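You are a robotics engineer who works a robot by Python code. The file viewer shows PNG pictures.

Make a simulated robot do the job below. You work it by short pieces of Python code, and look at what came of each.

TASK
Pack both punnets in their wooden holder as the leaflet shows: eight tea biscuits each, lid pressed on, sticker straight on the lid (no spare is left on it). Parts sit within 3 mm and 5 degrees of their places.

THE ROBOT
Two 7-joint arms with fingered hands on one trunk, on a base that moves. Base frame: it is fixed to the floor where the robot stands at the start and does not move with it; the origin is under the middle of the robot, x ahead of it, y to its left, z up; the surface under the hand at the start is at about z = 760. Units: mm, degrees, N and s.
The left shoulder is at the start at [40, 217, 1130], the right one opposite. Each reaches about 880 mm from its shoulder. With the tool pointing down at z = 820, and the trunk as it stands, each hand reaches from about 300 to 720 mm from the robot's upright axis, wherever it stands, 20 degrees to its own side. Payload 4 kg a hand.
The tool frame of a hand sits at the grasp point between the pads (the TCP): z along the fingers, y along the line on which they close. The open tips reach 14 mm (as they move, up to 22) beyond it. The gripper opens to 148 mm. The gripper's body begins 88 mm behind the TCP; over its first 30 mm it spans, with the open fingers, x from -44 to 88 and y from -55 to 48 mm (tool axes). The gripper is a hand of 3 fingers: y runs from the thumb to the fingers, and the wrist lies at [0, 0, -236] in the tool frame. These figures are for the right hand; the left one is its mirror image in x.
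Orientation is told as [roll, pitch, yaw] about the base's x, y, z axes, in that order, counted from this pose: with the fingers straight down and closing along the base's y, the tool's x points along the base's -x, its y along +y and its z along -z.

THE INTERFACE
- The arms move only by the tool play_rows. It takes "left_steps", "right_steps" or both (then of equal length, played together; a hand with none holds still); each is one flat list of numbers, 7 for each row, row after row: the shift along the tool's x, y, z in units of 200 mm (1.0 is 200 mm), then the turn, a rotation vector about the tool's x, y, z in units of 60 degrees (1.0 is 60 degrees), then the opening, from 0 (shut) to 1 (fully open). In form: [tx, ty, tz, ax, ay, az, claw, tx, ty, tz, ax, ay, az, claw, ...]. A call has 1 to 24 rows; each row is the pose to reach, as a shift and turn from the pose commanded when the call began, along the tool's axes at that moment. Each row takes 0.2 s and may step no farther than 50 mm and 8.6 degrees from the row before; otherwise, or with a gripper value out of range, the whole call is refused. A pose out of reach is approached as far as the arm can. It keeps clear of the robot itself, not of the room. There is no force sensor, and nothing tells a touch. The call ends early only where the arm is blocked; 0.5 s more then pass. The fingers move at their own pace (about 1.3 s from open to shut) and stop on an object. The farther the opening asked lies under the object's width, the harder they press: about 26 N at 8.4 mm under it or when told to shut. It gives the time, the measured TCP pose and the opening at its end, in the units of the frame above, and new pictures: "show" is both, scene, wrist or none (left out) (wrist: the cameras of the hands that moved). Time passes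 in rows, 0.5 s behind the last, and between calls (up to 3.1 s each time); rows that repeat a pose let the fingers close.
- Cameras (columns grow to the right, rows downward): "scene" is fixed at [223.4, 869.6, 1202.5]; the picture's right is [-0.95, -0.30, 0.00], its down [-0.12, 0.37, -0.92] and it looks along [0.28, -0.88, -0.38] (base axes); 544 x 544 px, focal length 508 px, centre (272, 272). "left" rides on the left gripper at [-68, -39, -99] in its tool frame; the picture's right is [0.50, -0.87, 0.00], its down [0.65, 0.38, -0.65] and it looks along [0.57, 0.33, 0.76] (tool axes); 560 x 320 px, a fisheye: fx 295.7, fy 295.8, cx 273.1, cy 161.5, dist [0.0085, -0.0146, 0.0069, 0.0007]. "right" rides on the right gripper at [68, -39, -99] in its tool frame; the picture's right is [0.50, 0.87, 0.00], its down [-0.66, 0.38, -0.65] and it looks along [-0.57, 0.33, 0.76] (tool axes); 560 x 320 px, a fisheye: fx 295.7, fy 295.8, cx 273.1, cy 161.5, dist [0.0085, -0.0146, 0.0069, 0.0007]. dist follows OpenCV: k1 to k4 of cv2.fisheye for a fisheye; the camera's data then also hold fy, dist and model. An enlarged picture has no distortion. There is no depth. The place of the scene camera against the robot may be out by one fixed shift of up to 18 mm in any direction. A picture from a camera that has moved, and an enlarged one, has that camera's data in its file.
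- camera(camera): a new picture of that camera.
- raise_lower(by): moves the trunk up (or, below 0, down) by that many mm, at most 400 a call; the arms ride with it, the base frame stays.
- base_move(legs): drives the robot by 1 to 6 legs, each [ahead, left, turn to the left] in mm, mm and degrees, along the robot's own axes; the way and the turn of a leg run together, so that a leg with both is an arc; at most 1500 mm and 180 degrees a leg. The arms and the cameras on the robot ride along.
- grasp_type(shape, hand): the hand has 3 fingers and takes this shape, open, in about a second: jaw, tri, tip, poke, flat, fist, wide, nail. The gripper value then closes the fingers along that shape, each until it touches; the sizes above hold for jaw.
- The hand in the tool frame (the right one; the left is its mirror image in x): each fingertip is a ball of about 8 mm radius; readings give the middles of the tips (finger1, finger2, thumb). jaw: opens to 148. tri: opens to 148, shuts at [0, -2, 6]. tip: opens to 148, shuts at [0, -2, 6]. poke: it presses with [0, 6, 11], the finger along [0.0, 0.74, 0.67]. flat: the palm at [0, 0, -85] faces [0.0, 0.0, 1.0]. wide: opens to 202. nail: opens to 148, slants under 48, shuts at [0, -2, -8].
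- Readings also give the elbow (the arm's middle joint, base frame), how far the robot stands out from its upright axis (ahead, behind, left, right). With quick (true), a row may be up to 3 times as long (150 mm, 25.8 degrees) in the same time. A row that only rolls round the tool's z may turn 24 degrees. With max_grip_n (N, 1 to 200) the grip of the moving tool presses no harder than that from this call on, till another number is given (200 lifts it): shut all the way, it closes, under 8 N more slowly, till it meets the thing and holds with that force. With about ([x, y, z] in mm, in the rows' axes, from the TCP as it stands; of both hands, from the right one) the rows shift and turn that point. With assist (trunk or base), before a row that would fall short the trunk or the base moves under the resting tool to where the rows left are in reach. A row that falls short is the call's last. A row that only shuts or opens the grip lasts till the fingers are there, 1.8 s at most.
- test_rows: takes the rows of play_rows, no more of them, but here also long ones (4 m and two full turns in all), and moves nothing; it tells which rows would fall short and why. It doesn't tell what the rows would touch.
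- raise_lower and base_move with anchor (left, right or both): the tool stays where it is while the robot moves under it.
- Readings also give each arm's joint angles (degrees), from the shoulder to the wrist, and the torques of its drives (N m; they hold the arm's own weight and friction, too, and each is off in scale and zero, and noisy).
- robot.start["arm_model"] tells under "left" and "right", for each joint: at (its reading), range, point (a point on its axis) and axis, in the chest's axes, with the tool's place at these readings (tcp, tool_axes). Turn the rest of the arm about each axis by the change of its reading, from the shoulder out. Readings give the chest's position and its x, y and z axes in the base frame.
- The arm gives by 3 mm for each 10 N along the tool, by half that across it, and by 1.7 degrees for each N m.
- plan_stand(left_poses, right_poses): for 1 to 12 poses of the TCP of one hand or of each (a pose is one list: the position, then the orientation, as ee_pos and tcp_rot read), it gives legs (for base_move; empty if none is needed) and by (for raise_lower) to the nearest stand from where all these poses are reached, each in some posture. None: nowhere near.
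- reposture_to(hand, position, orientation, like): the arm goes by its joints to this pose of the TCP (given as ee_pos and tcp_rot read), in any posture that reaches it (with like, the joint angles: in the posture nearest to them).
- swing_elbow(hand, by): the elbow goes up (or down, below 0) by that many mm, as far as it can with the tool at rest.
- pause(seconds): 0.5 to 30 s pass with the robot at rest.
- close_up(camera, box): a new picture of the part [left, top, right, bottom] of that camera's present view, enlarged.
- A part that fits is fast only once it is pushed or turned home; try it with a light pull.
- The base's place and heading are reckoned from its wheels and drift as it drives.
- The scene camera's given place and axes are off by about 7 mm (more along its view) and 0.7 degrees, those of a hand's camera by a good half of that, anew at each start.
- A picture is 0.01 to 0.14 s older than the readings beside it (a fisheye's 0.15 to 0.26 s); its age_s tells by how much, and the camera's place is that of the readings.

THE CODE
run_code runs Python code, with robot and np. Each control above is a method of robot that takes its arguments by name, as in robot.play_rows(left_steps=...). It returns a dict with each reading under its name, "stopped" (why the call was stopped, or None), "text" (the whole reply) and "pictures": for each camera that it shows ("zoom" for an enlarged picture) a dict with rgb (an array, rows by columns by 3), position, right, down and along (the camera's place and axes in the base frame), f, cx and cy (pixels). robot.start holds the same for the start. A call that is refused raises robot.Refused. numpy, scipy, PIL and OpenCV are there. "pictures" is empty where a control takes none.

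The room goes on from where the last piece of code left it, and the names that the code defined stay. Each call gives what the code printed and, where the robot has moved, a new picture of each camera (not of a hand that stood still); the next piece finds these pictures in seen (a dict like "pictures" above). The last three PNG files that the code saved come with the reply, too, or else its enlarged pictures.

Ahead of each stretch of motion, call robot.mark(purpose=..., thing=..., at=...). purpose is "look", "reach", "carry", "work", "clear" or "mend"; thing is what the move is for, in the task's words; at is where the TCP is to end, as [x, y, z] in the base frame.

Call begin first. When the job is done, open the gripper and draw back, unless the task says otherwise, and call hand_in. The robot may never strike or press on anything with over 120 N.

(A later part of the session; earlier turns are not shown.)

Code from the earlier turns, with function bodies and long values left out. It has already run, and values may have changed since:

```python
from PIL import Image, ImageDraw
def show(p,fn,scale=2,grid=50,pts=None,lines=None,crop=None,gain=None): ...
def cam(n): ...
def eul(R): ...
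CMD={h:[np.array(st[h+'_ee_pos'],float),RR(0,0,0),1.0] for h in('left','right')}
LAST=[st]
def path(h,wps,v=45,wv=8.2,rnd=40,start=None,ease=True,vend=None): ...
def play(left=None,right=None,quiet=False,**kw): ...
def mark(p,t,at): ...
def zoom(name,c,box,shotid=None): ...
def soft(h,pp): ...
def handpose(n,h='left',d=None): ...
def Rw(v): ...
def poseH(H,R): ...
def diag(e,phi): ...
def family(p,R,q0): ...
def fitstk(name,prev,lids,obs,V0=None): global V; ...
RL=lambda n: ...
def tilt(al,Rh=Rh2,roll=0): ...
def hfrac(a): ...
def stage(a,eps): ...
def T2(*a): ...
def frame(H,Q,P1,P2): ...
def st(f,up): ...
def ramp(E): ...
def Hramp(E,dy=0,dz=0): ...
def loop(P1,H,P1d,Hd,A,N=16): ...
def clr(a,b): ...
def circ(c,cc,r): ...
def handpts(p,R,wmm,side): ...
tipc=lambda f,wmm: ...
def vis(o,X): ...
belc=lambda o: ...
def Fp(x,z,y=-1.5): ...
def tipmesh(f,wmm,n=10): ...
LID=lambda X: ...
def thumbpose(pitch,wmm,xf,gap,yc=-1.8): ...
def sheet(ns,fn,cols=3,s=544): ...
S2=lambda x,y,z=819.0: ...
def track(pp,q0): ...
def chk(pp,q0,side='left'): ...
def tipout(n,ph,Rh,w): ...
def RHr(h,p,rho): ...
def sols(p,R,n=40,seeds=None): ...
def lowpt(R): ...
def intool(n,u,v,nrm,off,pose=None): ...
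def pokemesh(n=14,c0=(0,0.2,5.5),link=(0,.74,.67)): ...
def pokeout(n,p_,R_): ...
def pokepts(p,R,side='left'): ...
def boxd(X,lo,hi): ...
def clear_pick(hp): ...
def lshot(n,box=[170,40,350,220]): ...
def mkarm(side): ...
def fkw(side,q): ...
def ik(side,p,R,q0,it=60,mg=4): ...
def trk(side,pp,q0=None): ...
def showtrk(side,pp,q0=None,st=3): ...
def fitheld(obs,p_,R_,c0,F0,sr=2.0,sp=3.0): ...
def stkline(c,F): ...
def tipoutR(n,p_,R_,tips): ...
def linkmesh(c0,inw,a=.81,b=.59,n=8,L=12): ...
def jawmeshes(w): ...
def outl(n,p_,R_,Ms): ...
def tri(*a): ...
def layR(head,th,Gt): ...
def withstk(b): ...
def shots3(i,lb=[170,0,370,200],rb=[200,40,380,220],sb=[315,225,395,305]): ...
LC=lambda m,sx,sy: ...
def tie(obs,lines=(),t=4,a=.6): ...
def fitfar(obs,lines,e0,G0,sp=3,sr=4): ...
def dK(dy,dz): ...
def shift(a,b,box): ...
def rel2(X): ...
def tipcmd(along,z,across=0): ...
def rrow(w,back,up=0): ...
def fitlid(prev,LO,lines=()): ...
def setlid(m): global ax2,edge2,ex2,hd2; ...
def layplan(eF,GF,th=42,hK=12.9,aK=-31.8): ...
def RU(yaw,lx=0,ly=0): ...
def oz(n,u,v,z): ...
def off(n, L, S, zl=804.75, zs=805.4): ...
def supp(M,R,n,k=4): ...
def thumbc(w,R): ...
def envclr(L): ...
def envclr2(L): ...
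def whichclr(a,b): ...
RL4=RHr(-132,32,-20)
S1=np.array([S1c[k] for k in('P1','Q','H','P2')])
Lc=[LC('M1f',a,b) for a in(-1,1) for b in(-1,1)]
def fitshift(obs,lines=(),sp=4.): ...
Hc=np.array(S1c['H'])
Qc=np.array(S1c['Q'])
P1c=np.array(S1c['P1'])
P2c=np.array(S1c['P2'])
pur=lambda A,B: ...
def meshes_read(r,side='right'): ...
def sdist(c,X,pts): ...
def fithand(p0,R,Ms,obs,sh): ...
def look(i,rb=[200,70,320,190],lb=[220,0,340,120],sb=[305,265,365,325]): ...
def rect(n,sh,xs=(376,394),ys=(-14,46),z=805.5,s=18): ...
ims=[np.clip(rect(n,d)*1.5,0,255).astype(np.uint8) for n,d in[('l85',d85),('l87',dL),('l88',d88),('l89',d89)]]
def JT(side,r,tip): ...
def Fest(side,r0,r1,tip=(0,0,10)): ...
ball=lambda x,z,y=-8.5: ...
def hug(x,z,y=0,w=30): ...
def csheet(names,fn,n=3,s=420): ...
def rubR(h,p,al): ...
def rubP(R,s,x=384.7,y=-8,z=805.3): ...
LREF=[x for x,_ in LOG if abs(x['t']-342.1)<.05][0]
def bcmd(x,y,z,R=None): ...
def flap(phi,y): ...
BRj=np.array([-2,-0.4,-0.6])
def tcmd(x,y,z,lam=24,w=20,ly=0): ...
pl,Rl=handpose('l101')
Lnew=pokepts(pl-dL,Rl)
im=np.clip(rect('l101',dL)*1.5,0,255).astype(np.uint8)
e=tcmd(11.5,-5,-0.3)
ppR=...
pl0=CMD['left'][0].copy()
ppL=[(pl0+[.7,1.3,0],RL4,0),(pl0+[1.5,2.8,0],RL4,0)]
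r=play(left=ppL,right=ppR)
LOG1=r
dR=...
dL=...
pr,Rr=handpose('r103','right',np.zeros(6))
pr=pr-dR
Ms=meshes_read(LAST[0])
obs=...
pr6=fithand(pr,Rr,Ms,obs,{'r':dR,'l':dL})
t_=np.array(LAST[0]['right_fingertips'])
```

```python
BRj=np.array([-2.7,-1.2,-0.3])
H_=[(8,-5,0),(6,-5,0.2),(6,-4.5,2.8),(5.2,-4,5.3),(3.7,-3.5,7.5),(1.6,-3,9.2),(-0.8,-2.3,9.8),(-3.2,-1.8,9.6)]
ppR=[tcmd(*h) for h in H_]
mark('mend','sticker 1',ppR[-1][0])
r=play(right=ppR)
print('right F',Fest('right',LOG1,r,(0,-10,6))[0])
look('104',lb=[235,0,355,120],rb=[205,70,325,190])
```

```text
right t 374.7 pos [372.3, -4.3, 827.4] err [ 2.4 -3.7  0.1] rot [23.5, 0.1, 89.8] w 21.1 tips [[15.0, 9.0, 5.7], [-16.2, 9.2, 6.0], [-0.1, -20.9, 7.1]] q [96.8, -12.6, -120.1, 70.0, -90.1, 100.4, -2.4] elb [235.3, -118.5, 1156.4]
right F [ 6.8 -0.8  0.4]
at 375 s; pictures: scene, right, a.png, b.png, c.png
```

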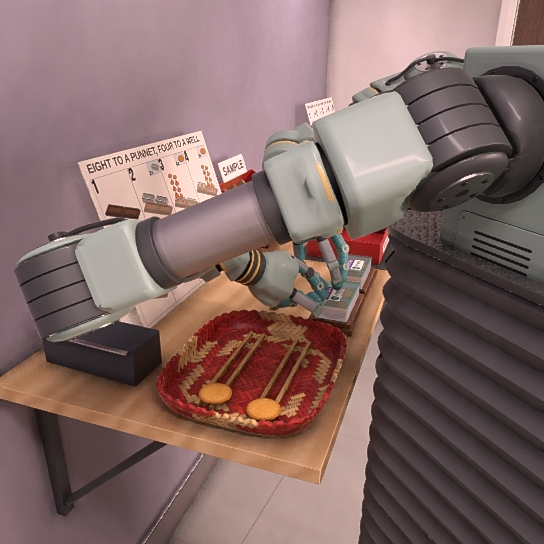

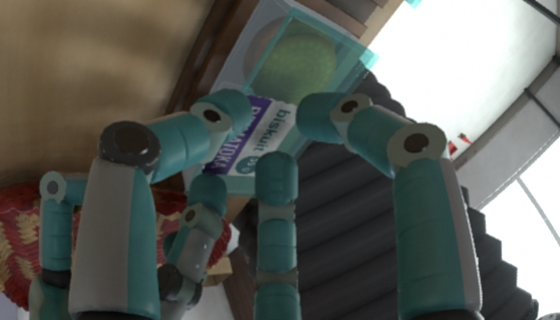

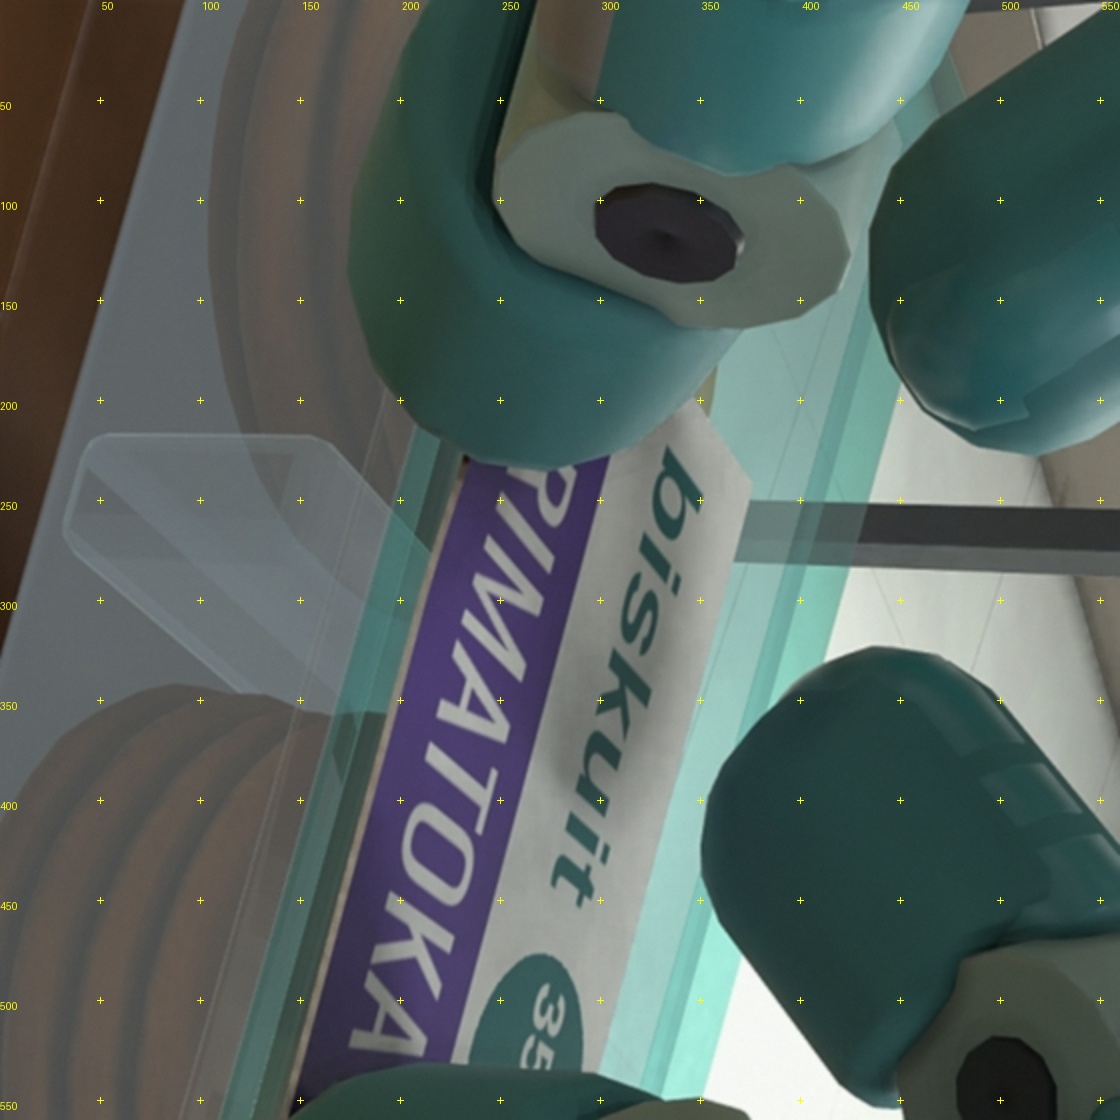

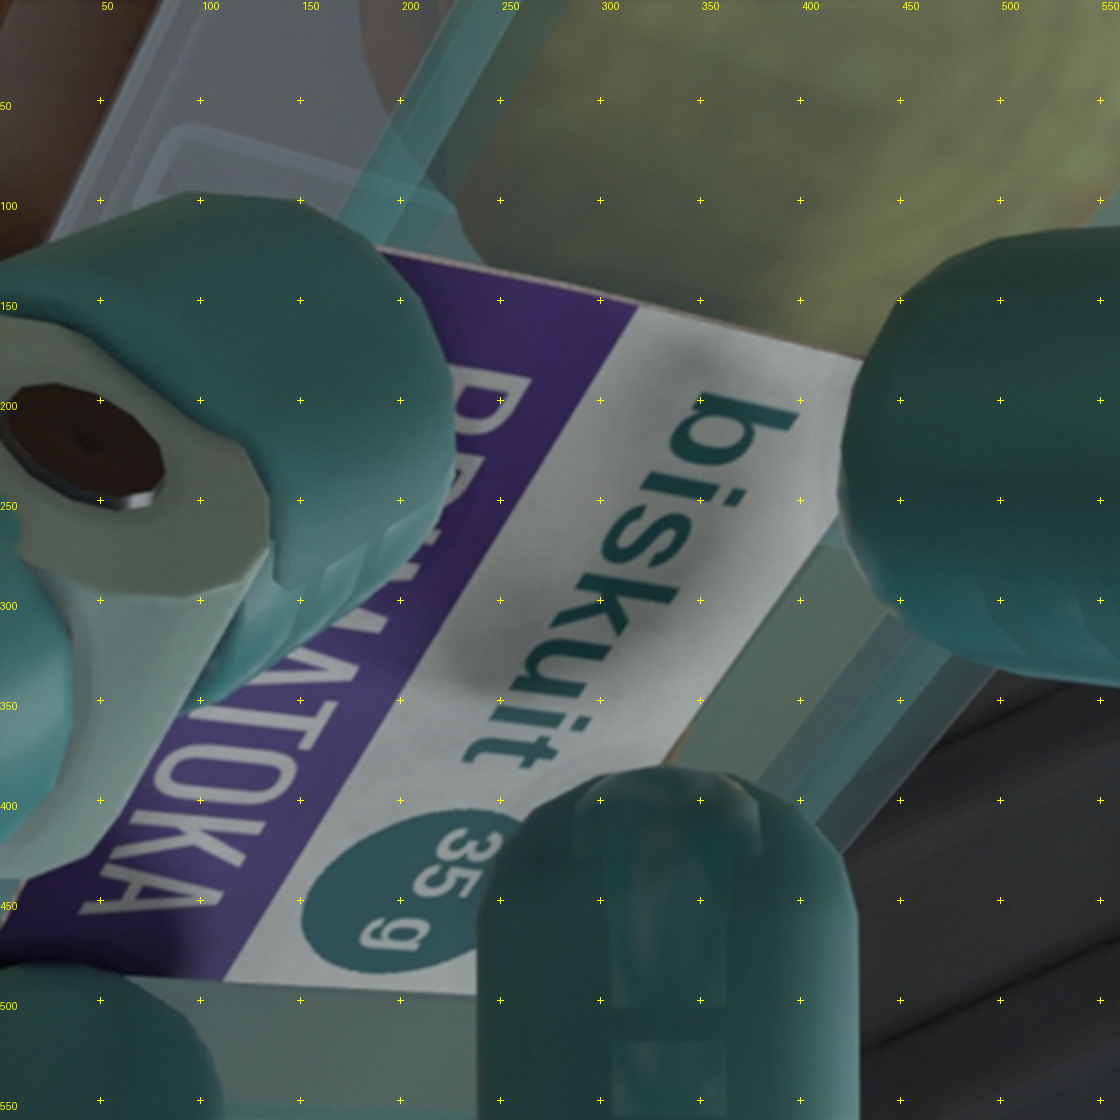

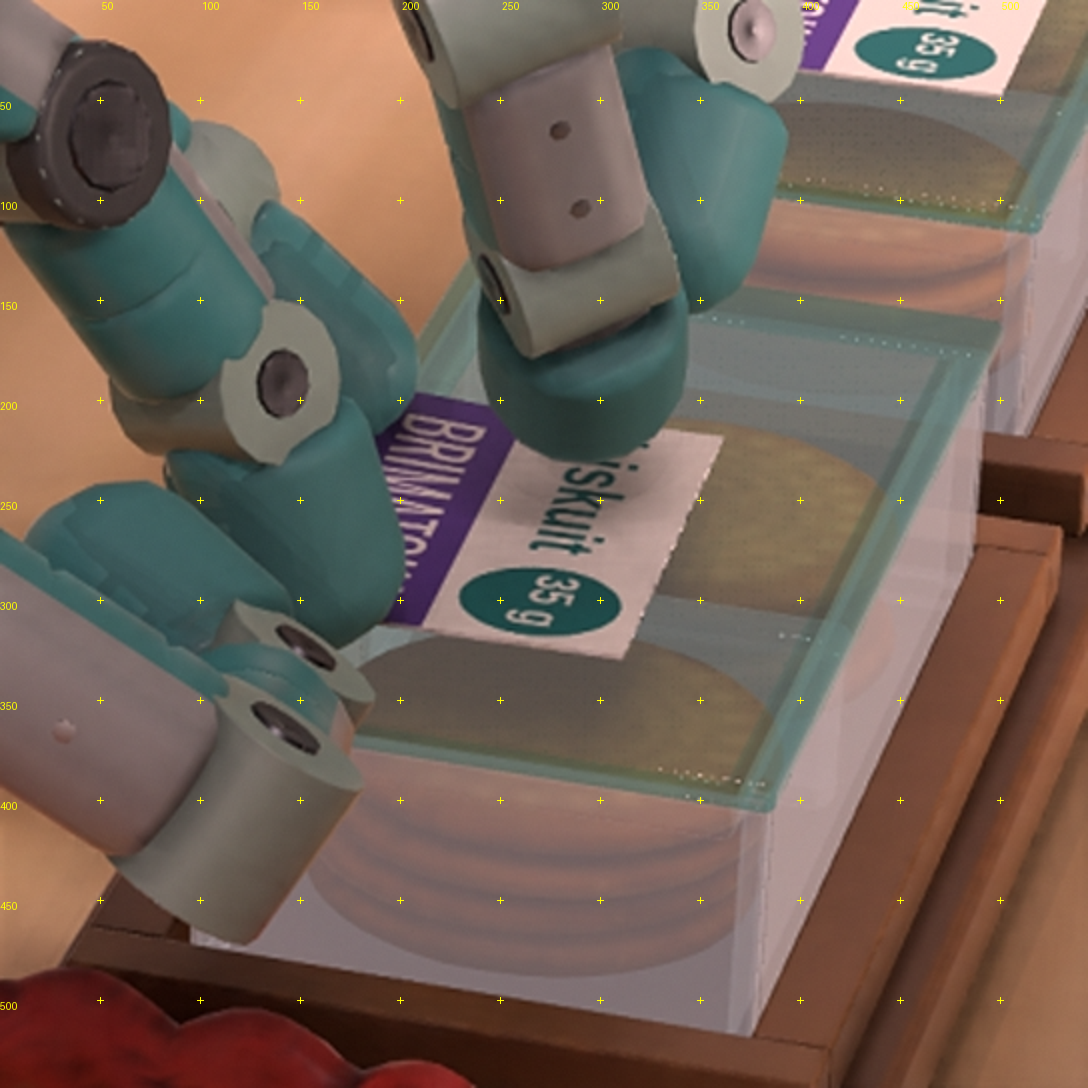

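```python
dR=fitshift([('r104',pur(Hc,P2c),638,306),('r104',pur(Qc,P1c),222,981)],[('r104',Hc,P2c,385,251),('r104',Hc,P2c,860,361),('r104',P1c,P2c,836,520),('r104',P1c,P2c,662,762),('r104',Qc,P1c,475,994),('r104',Hc,Qc,22,885)])
dL=fitshift([('l104',P2c,752,485)],[('l104',Hc,Qc,470,466),('l104',Hc,Qc,294,1098),('l104',P1c,P2c,602,1068),('l104',pur(Hc,P2c),pur(Qc,P1c),609,458),('l104',pur(Hc,P2c),pur(Qc,P1c),449,1060)])
pr,Rr=handpose('r104','right',np.zeros(6)); pr=pr-dR; print(pr,eul(Rr))
Ms=meshes_read(LAST[0])
obs=[('r104',2,[(190,191),(300,201),(375,245),(420,300),(456,440),(440,520),(380,590)]),('r104',0,[(838,480),(900,302),(995,240),(890,605),(1000,670)]),('r104',1,[(477,1000),(860,1000),(675,765)]),
('l104',2,[(348,270),(372,375),(440,438),(545,470),(650,435)]),('l104',1,[(700,850),(745,720),(875,646),(1000,700),(790,1020)]),('l104',0,[(1030,455),(869,270),(915,405)]),
('s104',1,[(585,461),(688,350),(479,340)]),('s104',0,[(700,312),(775,210)]),('s104',2,[(417,365),(400,310),(395,415)])]
pr7=fithand(pr,Rr,Ms,obs,{'r':dR,'l':dL})
t_=np.array(LAST[0]['right_fingertips']); print('balls',(pr7+t_@Rr.T).round(1),'rel edge',(pr7+Rr@t_[2]-[384.4,0,804.6]).round(1),'bias',pr7-CMD['right'][0],'tool corr',Rr.T@(pr7-pr))
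show(cam('s104'),'a.png',lines=outl('s104',pr7,Rr,Ms),pts=np.r_[S1,pr7+t_@Rr.T])
im=np.clip(rect('l104',dL)*1.5,0,255).astype(np.uint8); Image.fromarray(np.concatenate([ims[1],im],1)).save('b.png')
```

```text
shift [ 0.29 -2.01  0.68] res mm [-0.11  0.05  0.12  0.15  0.18  0.03  0.2   0.05 -0.1   0.23]
shift [ 0.71 -2.18 -0.77] res mm [-0.01  0.01 -0.46  0.26  0.16  0.07  0.28]
[371.29  -0.19 826.68] [23.25  0.21 89.25]
dx [-0.65 -2.64 -0.18] res [ 0.7 -0.3 -0.8 -1.1 -0.4  0.7  0.8 -1.4 -1.1  0.6 -1.2  0.2  1.1  1.6  1.1  2.5  3.1  1.6  1.2  1.1 -0.1  0.8  1.8  1.  -0.2 -0.4 -2.8 -1.4  0.  -0.5  1.4
 -0.2  1.6 -0.3 -0.3 -0.2]
balls [[359.9 -17.7 824.9]
 [360.   13.5 824.6]
 [387.   -3.  811.7]] rel edge [ 2.6 -3.   7.1] bias [ 0.75 -2.23 -0.8 ] tool corr [2.65 0.49 0.42]
at 375 s; pictures: a.png, b.png
```

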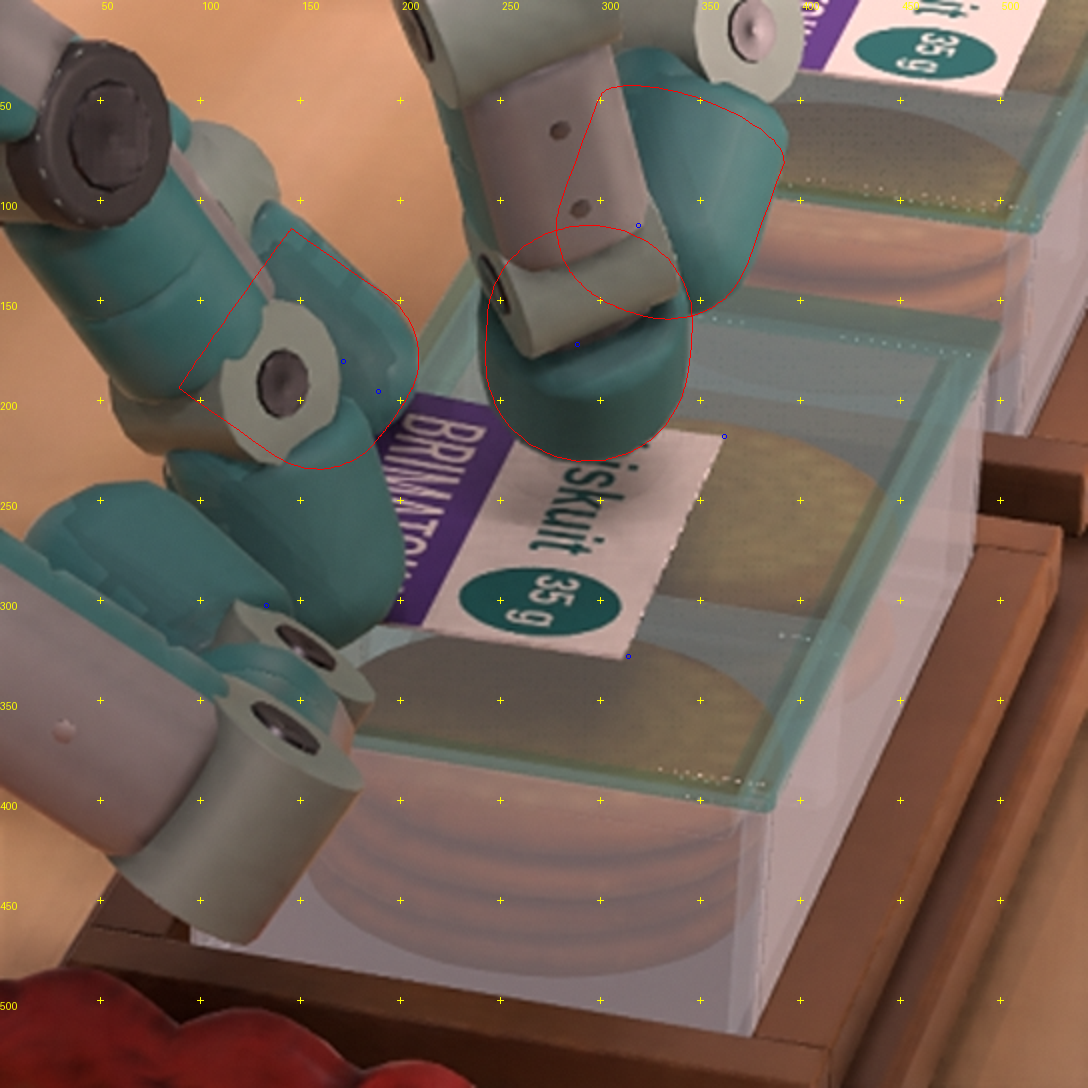

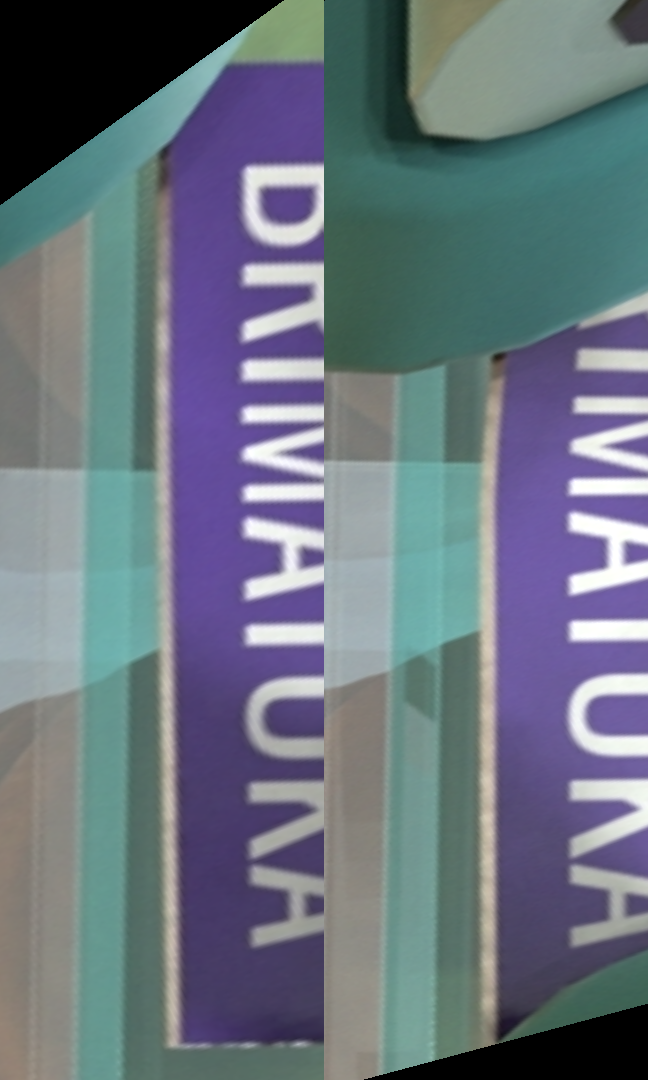

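```python
H_=[(4,-3,9.4),(10,-6,6),(11,-8,1.5),(9,-8.5,0),(5,-8.5,0),(1.5,-8.5,0.2),(-1,-8.5,0.4),(-2.5,-8.5,0.6),(-2.5,-8.5,0.6)]
ppR=[tcmd(*h) for h in H_]
mark('mend','sticker 1',ppR[-1][0])
r=play(right=ppR)
print('right F',Fest('right',LOG1,r,(0,-10,6))[0],'left',Fest('left',LREF,r,(0,6,11))[0])
look('105',lb=[235,0,355,120],rb=[205,70,325,190])
```

```text
right t 377.1 pos [373.2, -8.8, 825.4] err [ 2.6 -1.5  7.1] rot [23.2, 0.0, 89.6] w 19.5 tips [[15.0, 9.0, 5.7], [-16.2, 9.2, 6.0], [-1.2, -15.6, 5.0]] q [96.5, -12.3, -120.4, 69.2, -90.1, 100.4, -3.4] elb [233.6, -120.3, 1156.8]
right F [ 6.1  2.2 15.8] left [ 5.3 16.2 32.5]
at 377 s; pictures: scene, right, a.png, b.png, c.png
```

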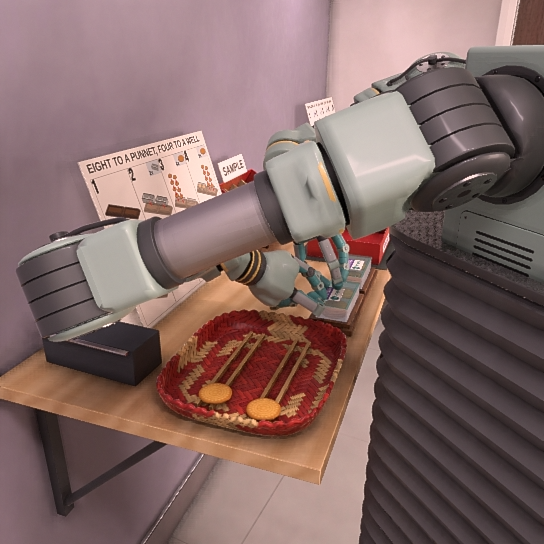

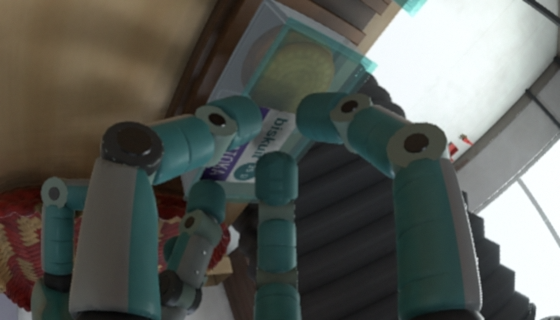

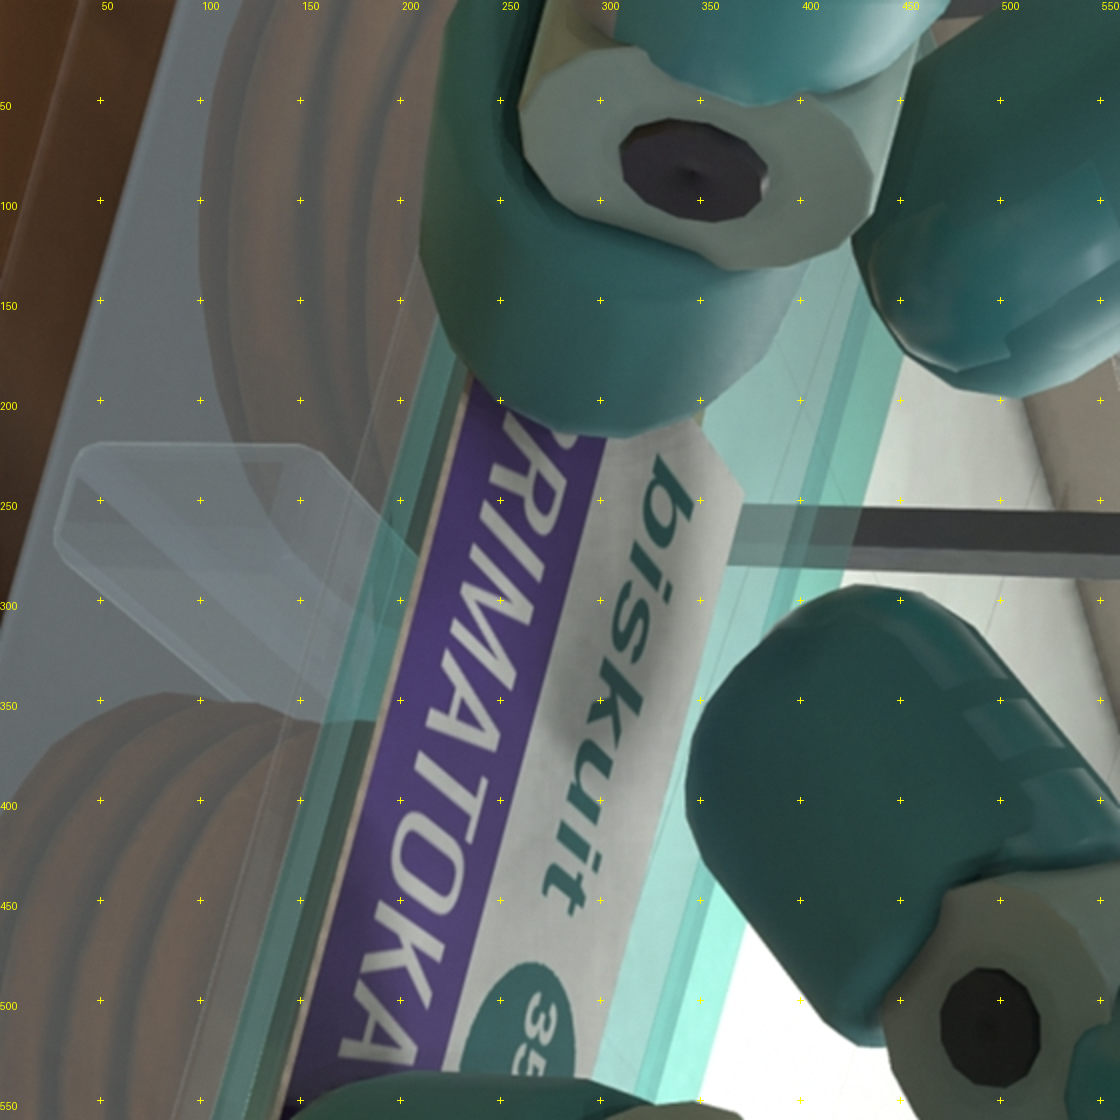

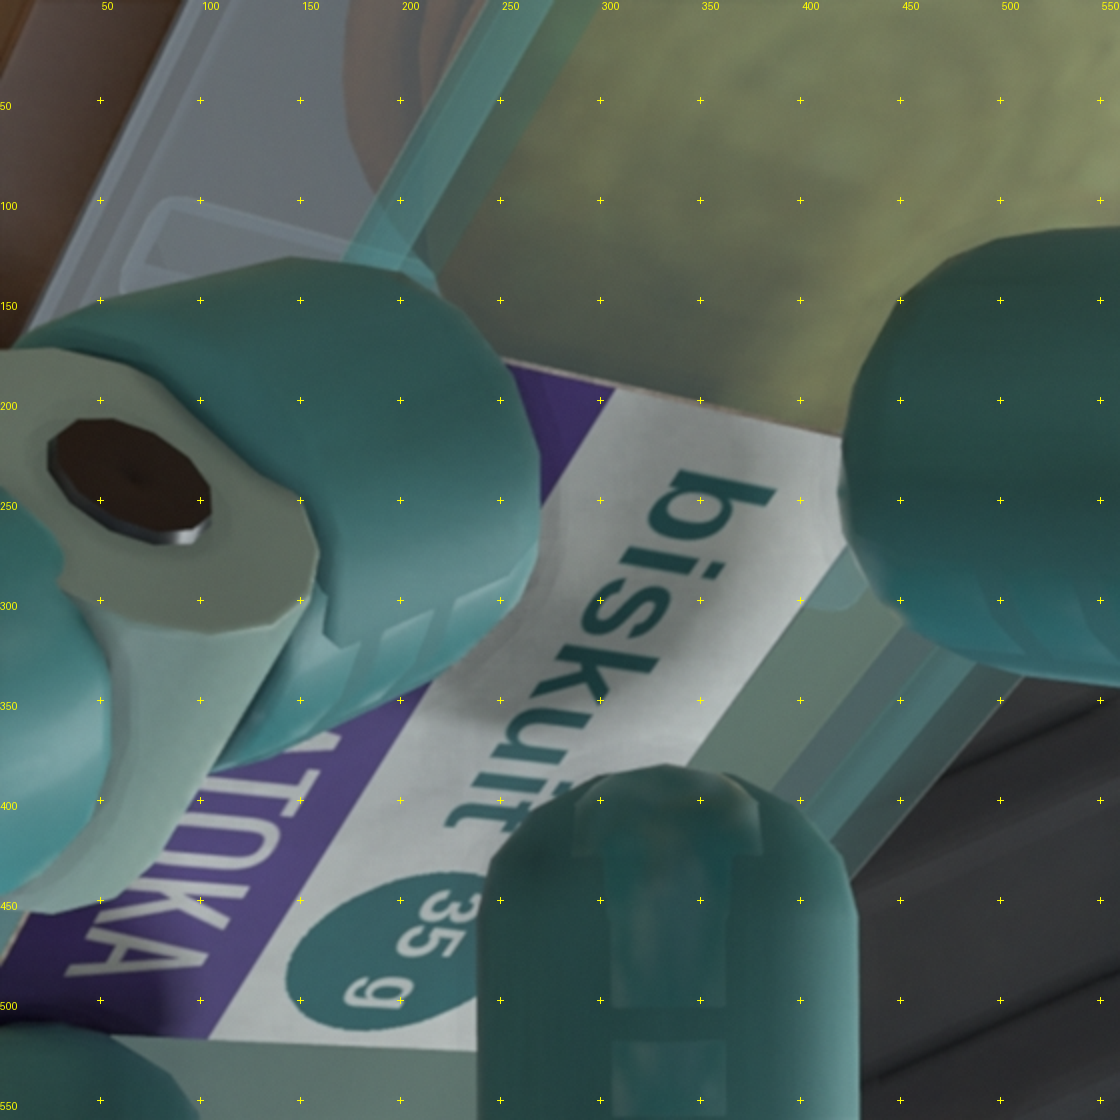

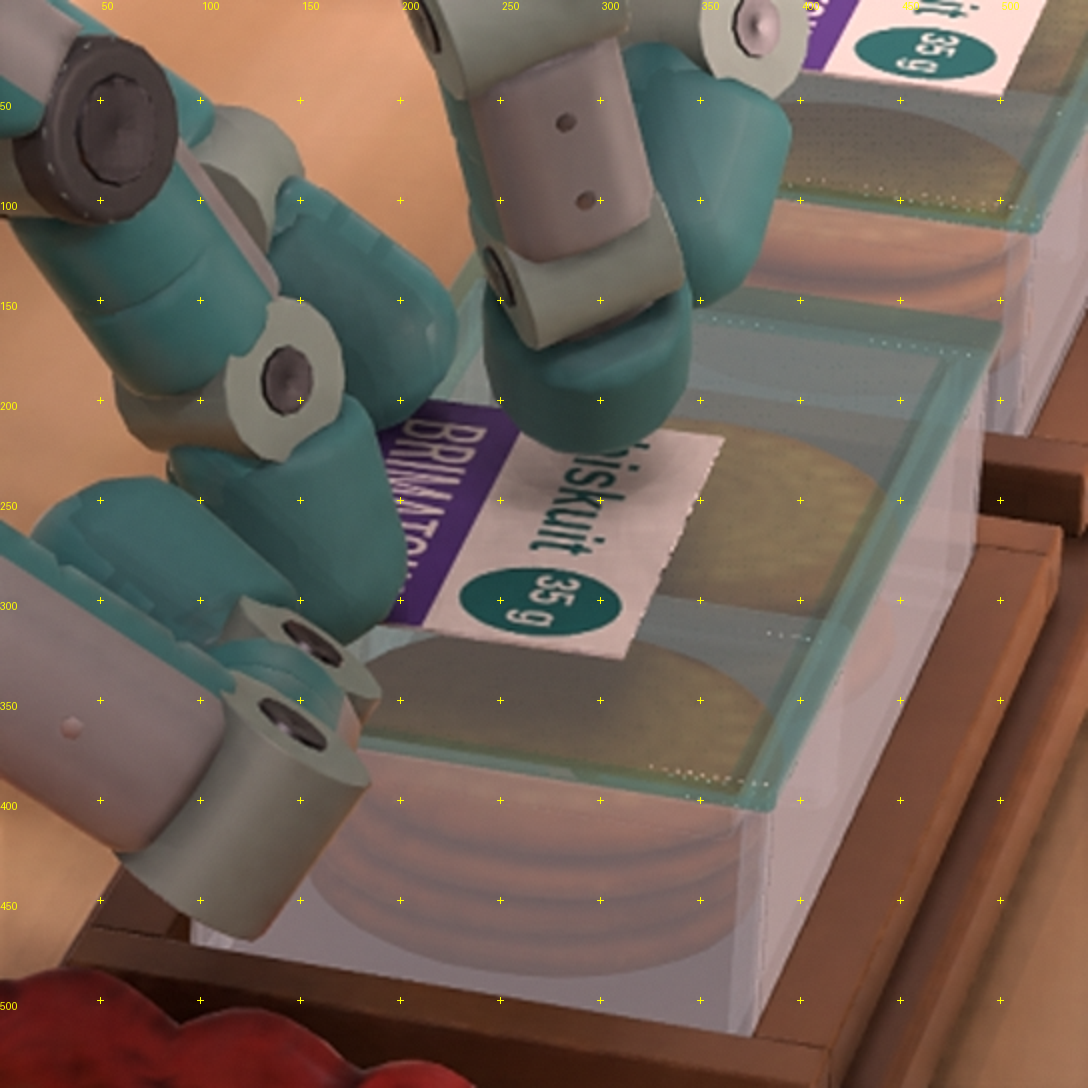

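```python
def jcmd(x,y,z,yaw=162,lam=20,w=30,ly=0,b=None):
    R=RU(yaw,lam,ly); return (np.array([384.4+x,y,804.6+z])-R@np.array([0,-(8+w/2),6])-(BRk if b is None else b),R,w/148)
BRk=np.array([-2,-1,-0.7])
ppR=[tcmd(-1,-8.5,9),tcmd(2,-8.5,16,w=27)]
for i in range(1,10):
    s=i/9; ppR.append(jcmd(2+16*min(1,s*1.6),-8.5-2*np.sin(np.pi*s),np.interp(s,[0,.4,1],[17,17,7]),yaw=90+72*s,lam=24-4*s,w=np.interp(s,[0,.3,.7,1],[27,38,38,30])))
ppR+=[jcmd(15,-8.5,2),jcmd(12.5,-8.5,0.5),jcmd(12,-8.5,0.3)]
pl,Rl=handpose('l105'); Lnew=pokepts(pl-dL,Rl)
print([int(clr(Lnew,handpts(y[0]+BRk,y[1],y[2]*148,'right'))) for y in ppR]); showtrk('right',ppR,st=4)
for y in ppR[-5:]: print((y[0]+BRk+np.array([tipc(f_,y[2]*148) for f_ in('t','f1','f2')])@y[1].T).round(0).tolist())
```

```text
[22, 25, 33, 39, 39, 39, 37, 34, 29, 24, 19, 18, 17, 17]
0 [372  -7 827] [  97  -13 -120   69  -90  101   -4] e0.0 elb [ 238 -113 1160] wr [ 468   -7 1042]
4 [376 -20 837] [  98  -11 -120   70  -90  101  -29] e0.0 elb [ 233 -121 1169] wr [ 467  -20 1055]
8 [393 -30 827] [  97  -12 -120   65  -90  100  -63] e0.0 elb [ 236 -117 1159] wr [ 477  -30 1047]
12 [394 -29 814] [  95  -12 -120   65  -91   98  -78] e0.0 elb [ 236 -118 1150] wr [ 475  -29 1035]
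13 [394 -29 814] [  95  -12 -120   65  -91   98  -78] e0.0 elb [ 236 -118 1150] wr [ 474  -29 1035]
[[402.0, -9.0, 813.0], [369.0, -33.0, 826.0], [405.0, -51.0, 812.0]]
[[402.0, -8.0, 812.0], [375.0, -35.0, 822.0], [410.0, -47.0, 809.0]]
[[399.0, -8.0, 807.0], [372.0, -35.0, 817.0], [407.0, -47.0, 804.0]]
[[397.0, -8.0, 805.0], [369.0, -35.0, 815.0], [405.0, -47.0, 802.0]]
[[396.0, -8.0, 805.0], [369.0, -35.0, 815.0], [404.0, -47.0, 802.0]]
at 377 s; pictures: none, as the robot has not moved
```

```python
mark('mend','sticker 1',ppR[-1][0])
r=play(right=ppR); LOG2=r
print('left',Fest('left',LREF,r,(0,6,11))[0],r['left_ee_pos'])
look('106',lb=[220,0,360,140],rb=[150,50,350,250])
```

```text
right t 380.2 pos [394.0, -31.8, 813.5] err [ 0.23 -2.43 -0.17] rot [6.7, -19.1, 160.9] w 29.7 tips [[20.2, 12.7, 6.1], [-19.8, 11.8, 6.5], [0.1, -23.1, 5.8]] q [95.0, -12.2, -121.5, 64.2, -91.1, 98.4, -78.8] elb [232.0, -116.6, 1145.4]
left [ 4.7 16.4 32.7] [385.0, 52.3, 815.7]
at 380 s; pictures: scene, right, a.png, b.png, c.png
```

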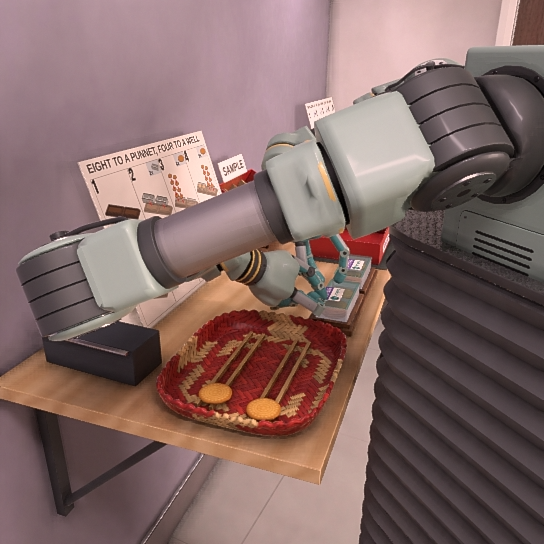

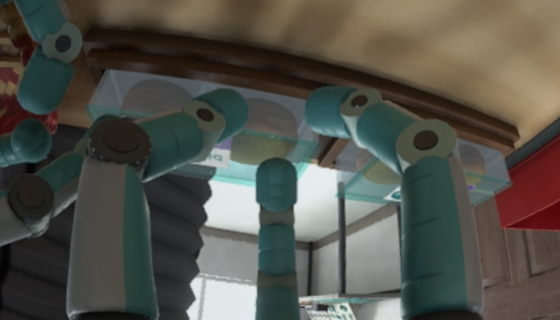

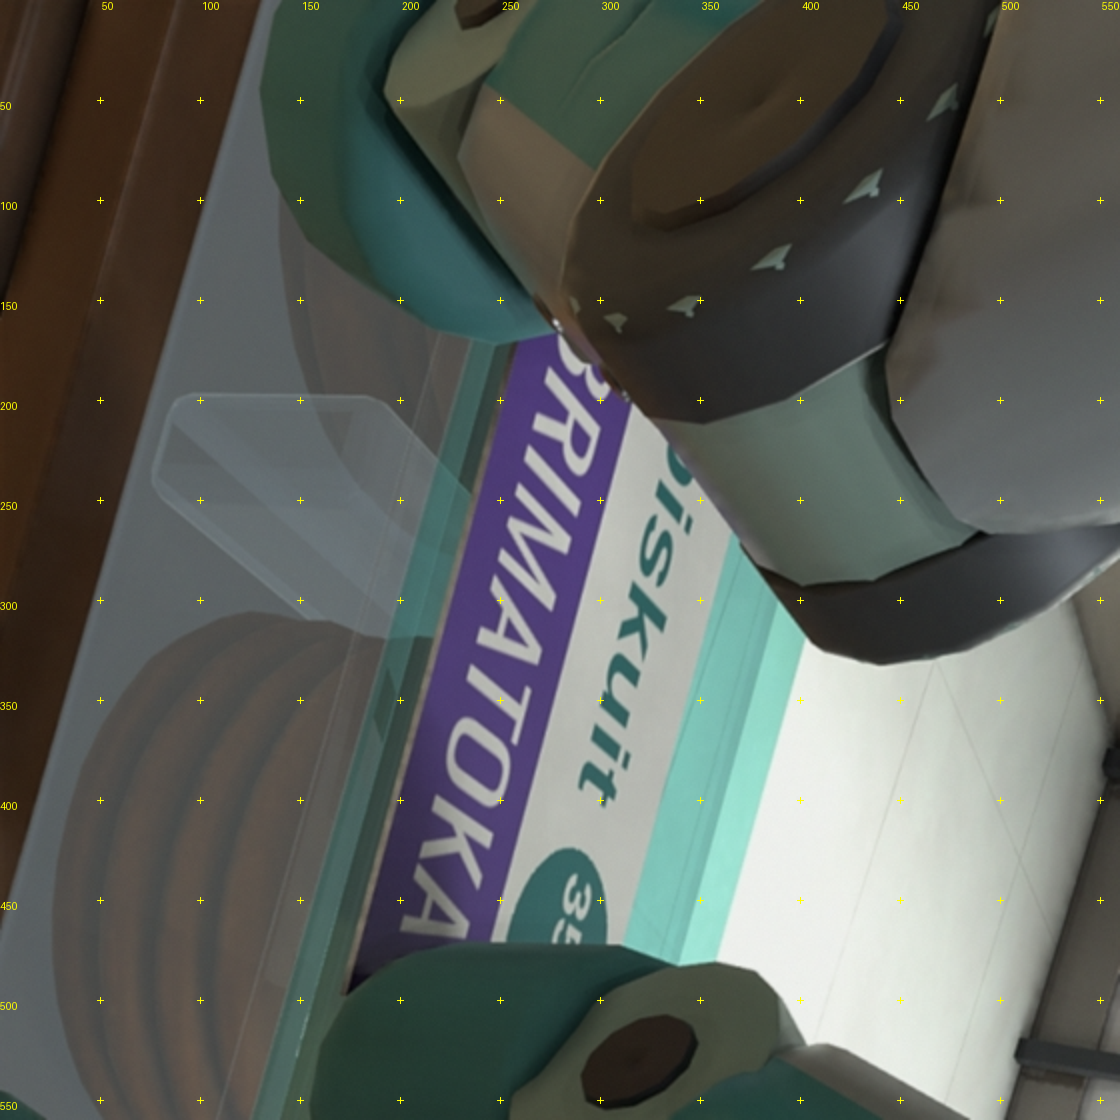

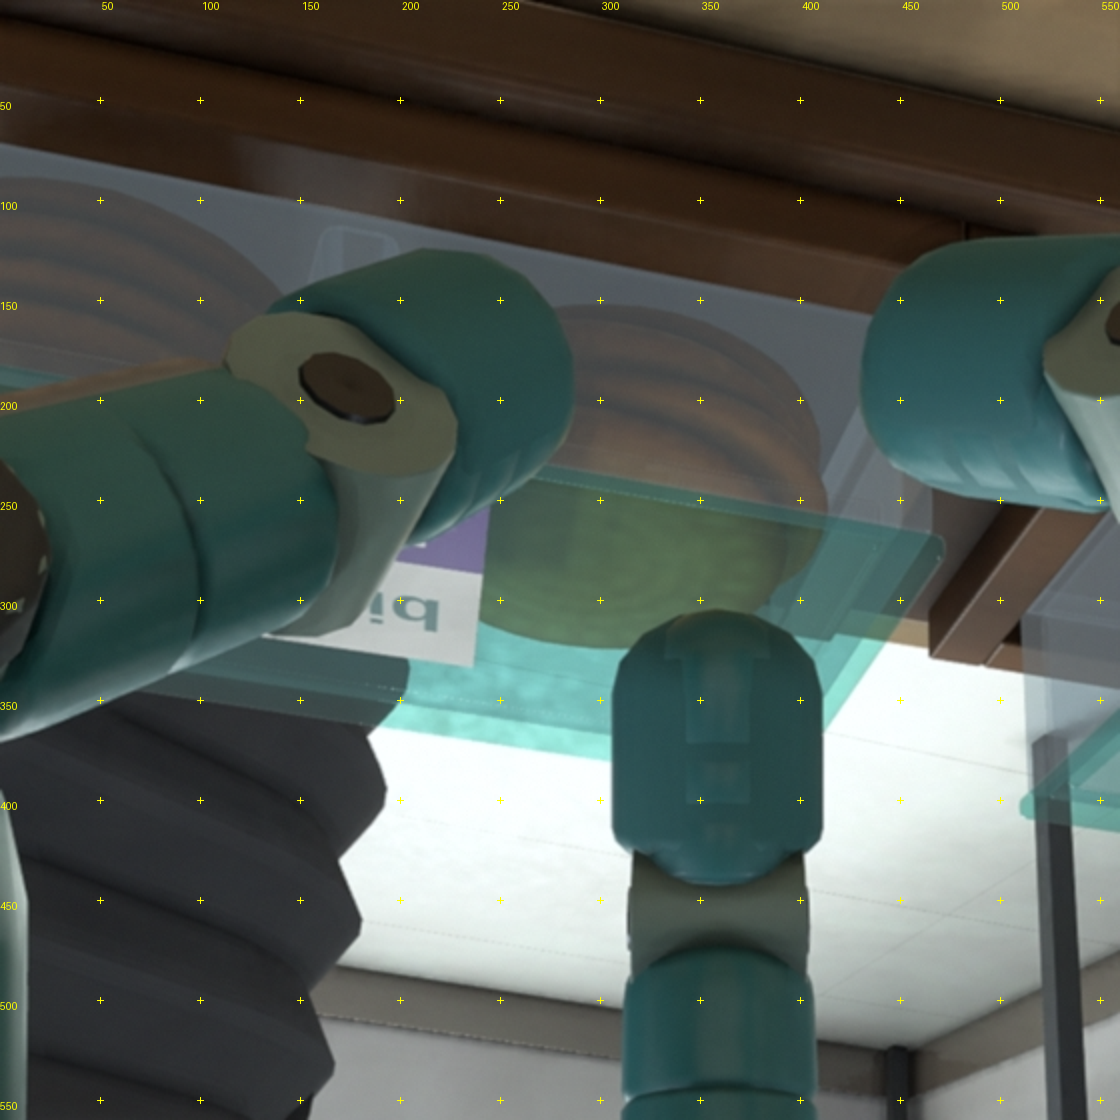

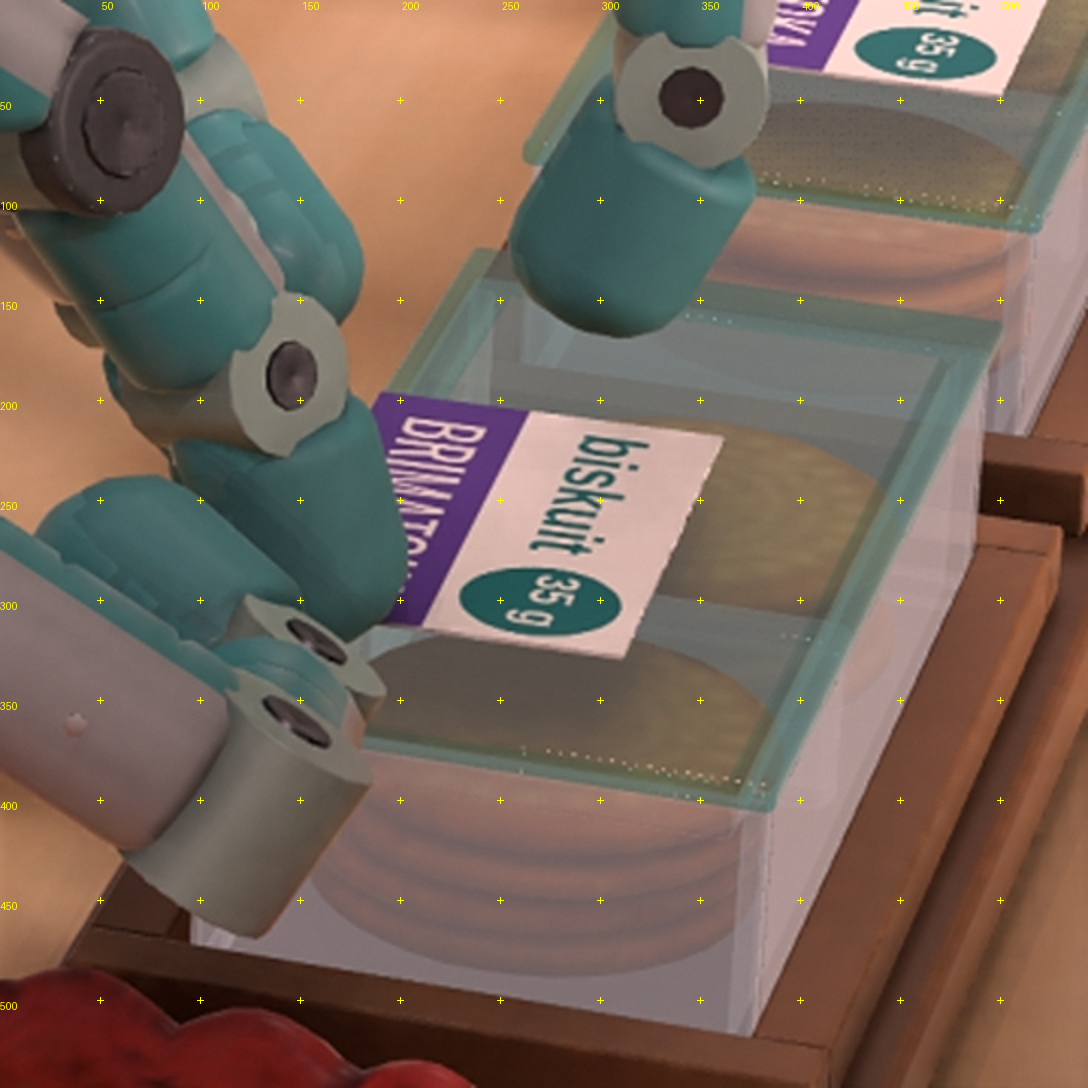

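```python
dR=fitshift([('r106',P2c,472,667),('r106',pur(Hc,P2c),482,574),('r106',LC('M1f',1,-1),945,553)],[('r106',P1c,P2c,265,636),('r106',LC('M1f',-1,1),LC('M1f',-1,-1),610,760),('r106',LC('M1f',-1,1),LC('M1f',-1,-1),200,700),('r106',LC('M1f',1,-1),LC('M1f',-1,-1),826,728),('r106',Hc,P2c,490,507)])
dL=fitshift([('l106',Qc,348,995)],[('l106',Hc,Qc,518,342),('l106',P1c,P2c,622,942),('l106',P1c,P2c,733,535),('l106',pur(Hc,P2c),pur(Qc,P1c),634,405),('l106',pur(Hc,P2c),pur(Qc,P1c),491,940)])
pr,Rr=handpose('r106','right',np.zeros(6)); pr=pr-dR; print(pr,eul(Rr))
Ms=meshes_read(LAST[0])
obs=[('r106',2,[(425,248),(500,260),(545,300),(574,380),(560,440),(520,485)]),('r106',0,[(860,385),(900,270),(970,240),(895,465)]),('r106',1,[(611,780),(823,780),(718,608)]),
('l106',2,[(260,80),(272,175),(310,243)]),
('s106',1,[(620,338),(511,250),(535,300),(690,300)]),('s106',0,[(364,265),(345,210)])]
pr8=fithand(pr,Rr,Ms,obs,{'r':dR,'l':dL})
t_=np.array(LAST[0]['right_fingertips']); print('balls',(pr8+t_@Rr.T).round(1),'rel edge',(pr8+Rr@t_[2]-[384.4,0,804.6]).round(1),'bias',pr8-CMD['right'][0],'tool corr',Rr.T@(pr8-pr))
show(cam('s106'),'a.png',lines=outl('s106',pr8,Rr,Ms),pts=np.r_[S1,pr8+t_@Rr.T])
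```

```text
shift [ 4.02 -1.37  1.86] res mm [ 0.14 -0.06  0.02 -0.26 -0.03  0.33 -0.1  -0.24  0.34  0.04 -0.16]
shift [ 1.65 -3.3  -0.55] res mm [ 0.02  0.02  0.03 -0.17  0.17 -0.15  0.1 ]
[387.12 -29.01 812.44] [  6.69 -19.22 160.4 ]
dx [ 4.35 -0.35  0.73] res [-2.2 -0.4  0.8  2.9  3.5  3.5  4.6  4.4  1.5  3.5 -0.4  1.7  2.5  1.4  0.2 -0.9 -1.   0.7  0.5 -0.5 -1.4 -0.7]
balls [[403.5 -47.8 802.2]
 [368.1 -34.3 814.9]
 [396.4  -7.5 805.2]] rel edge [12.  -7.5  0.6] bias [-2.3   0.01 -0.5 ] tool corr [ 3.74 -0.88 -2.19]
at 380 s; pictures: a.png
```

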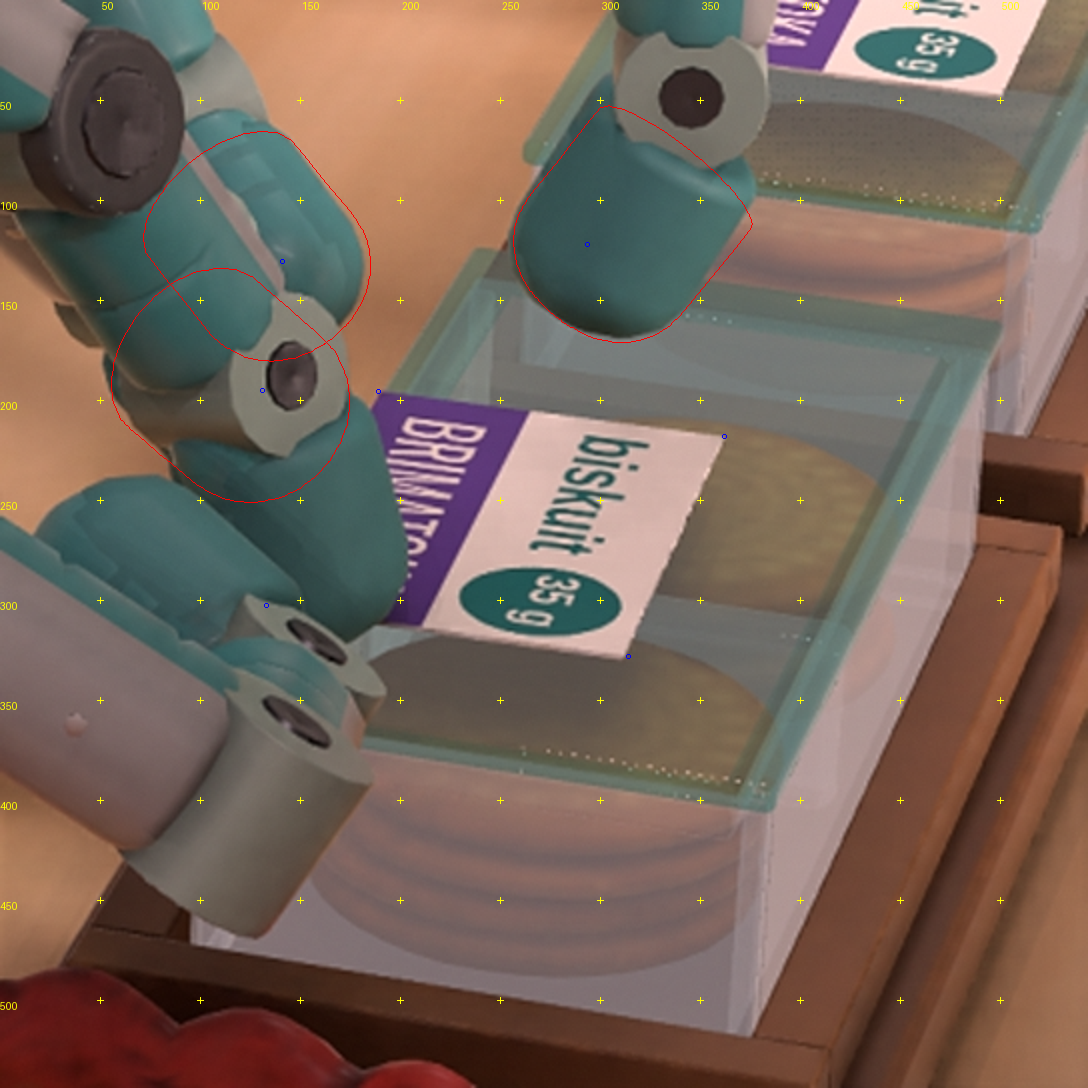

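```python
BRk=np.array([-2.1,-0.3,-0.4])
ppR=[jcmd(9,-8.3,0.2),jcmd(5,-8.3,0.4),jcmd(1,-8.3,1.0),jcmd(-2.3,-8.3,1.6)]
mark('mend','sticker 1',ppR[-1][0])
r=play(right=ppR)
print('right F',Fest('right',LOG2,r,(0,-23,6))[0],'left',Fest('left',LREF,r,(0,6,11))[0],r['left_ee_pos'])
look('107',lb=[220,0,360,140],rb=[150,50,350,250])
```

```text
right t 381.6 pos [387.2, -34.9, 814.7] err [ 7.63 -5.03  0.03] rot [6.8, -17.8, 160.1] w 30.6 tips [[20.2, 12.7, 6.1], [-19.8, 11.8, 6.5], [0.8, -26.6, 6.6]] q [96.0, -9.6, -120.5, 69.7, -92.0, 95.8, -74.0] elb [223.9, -133.5, 1152.2]
right F [15.3 -1.8 -0.7] left [ 3.3 17.6 34.5] [385.4, 52.9, 816.0]
at 382 s; pictures: scene, right, a.png, b.png, c.png
```

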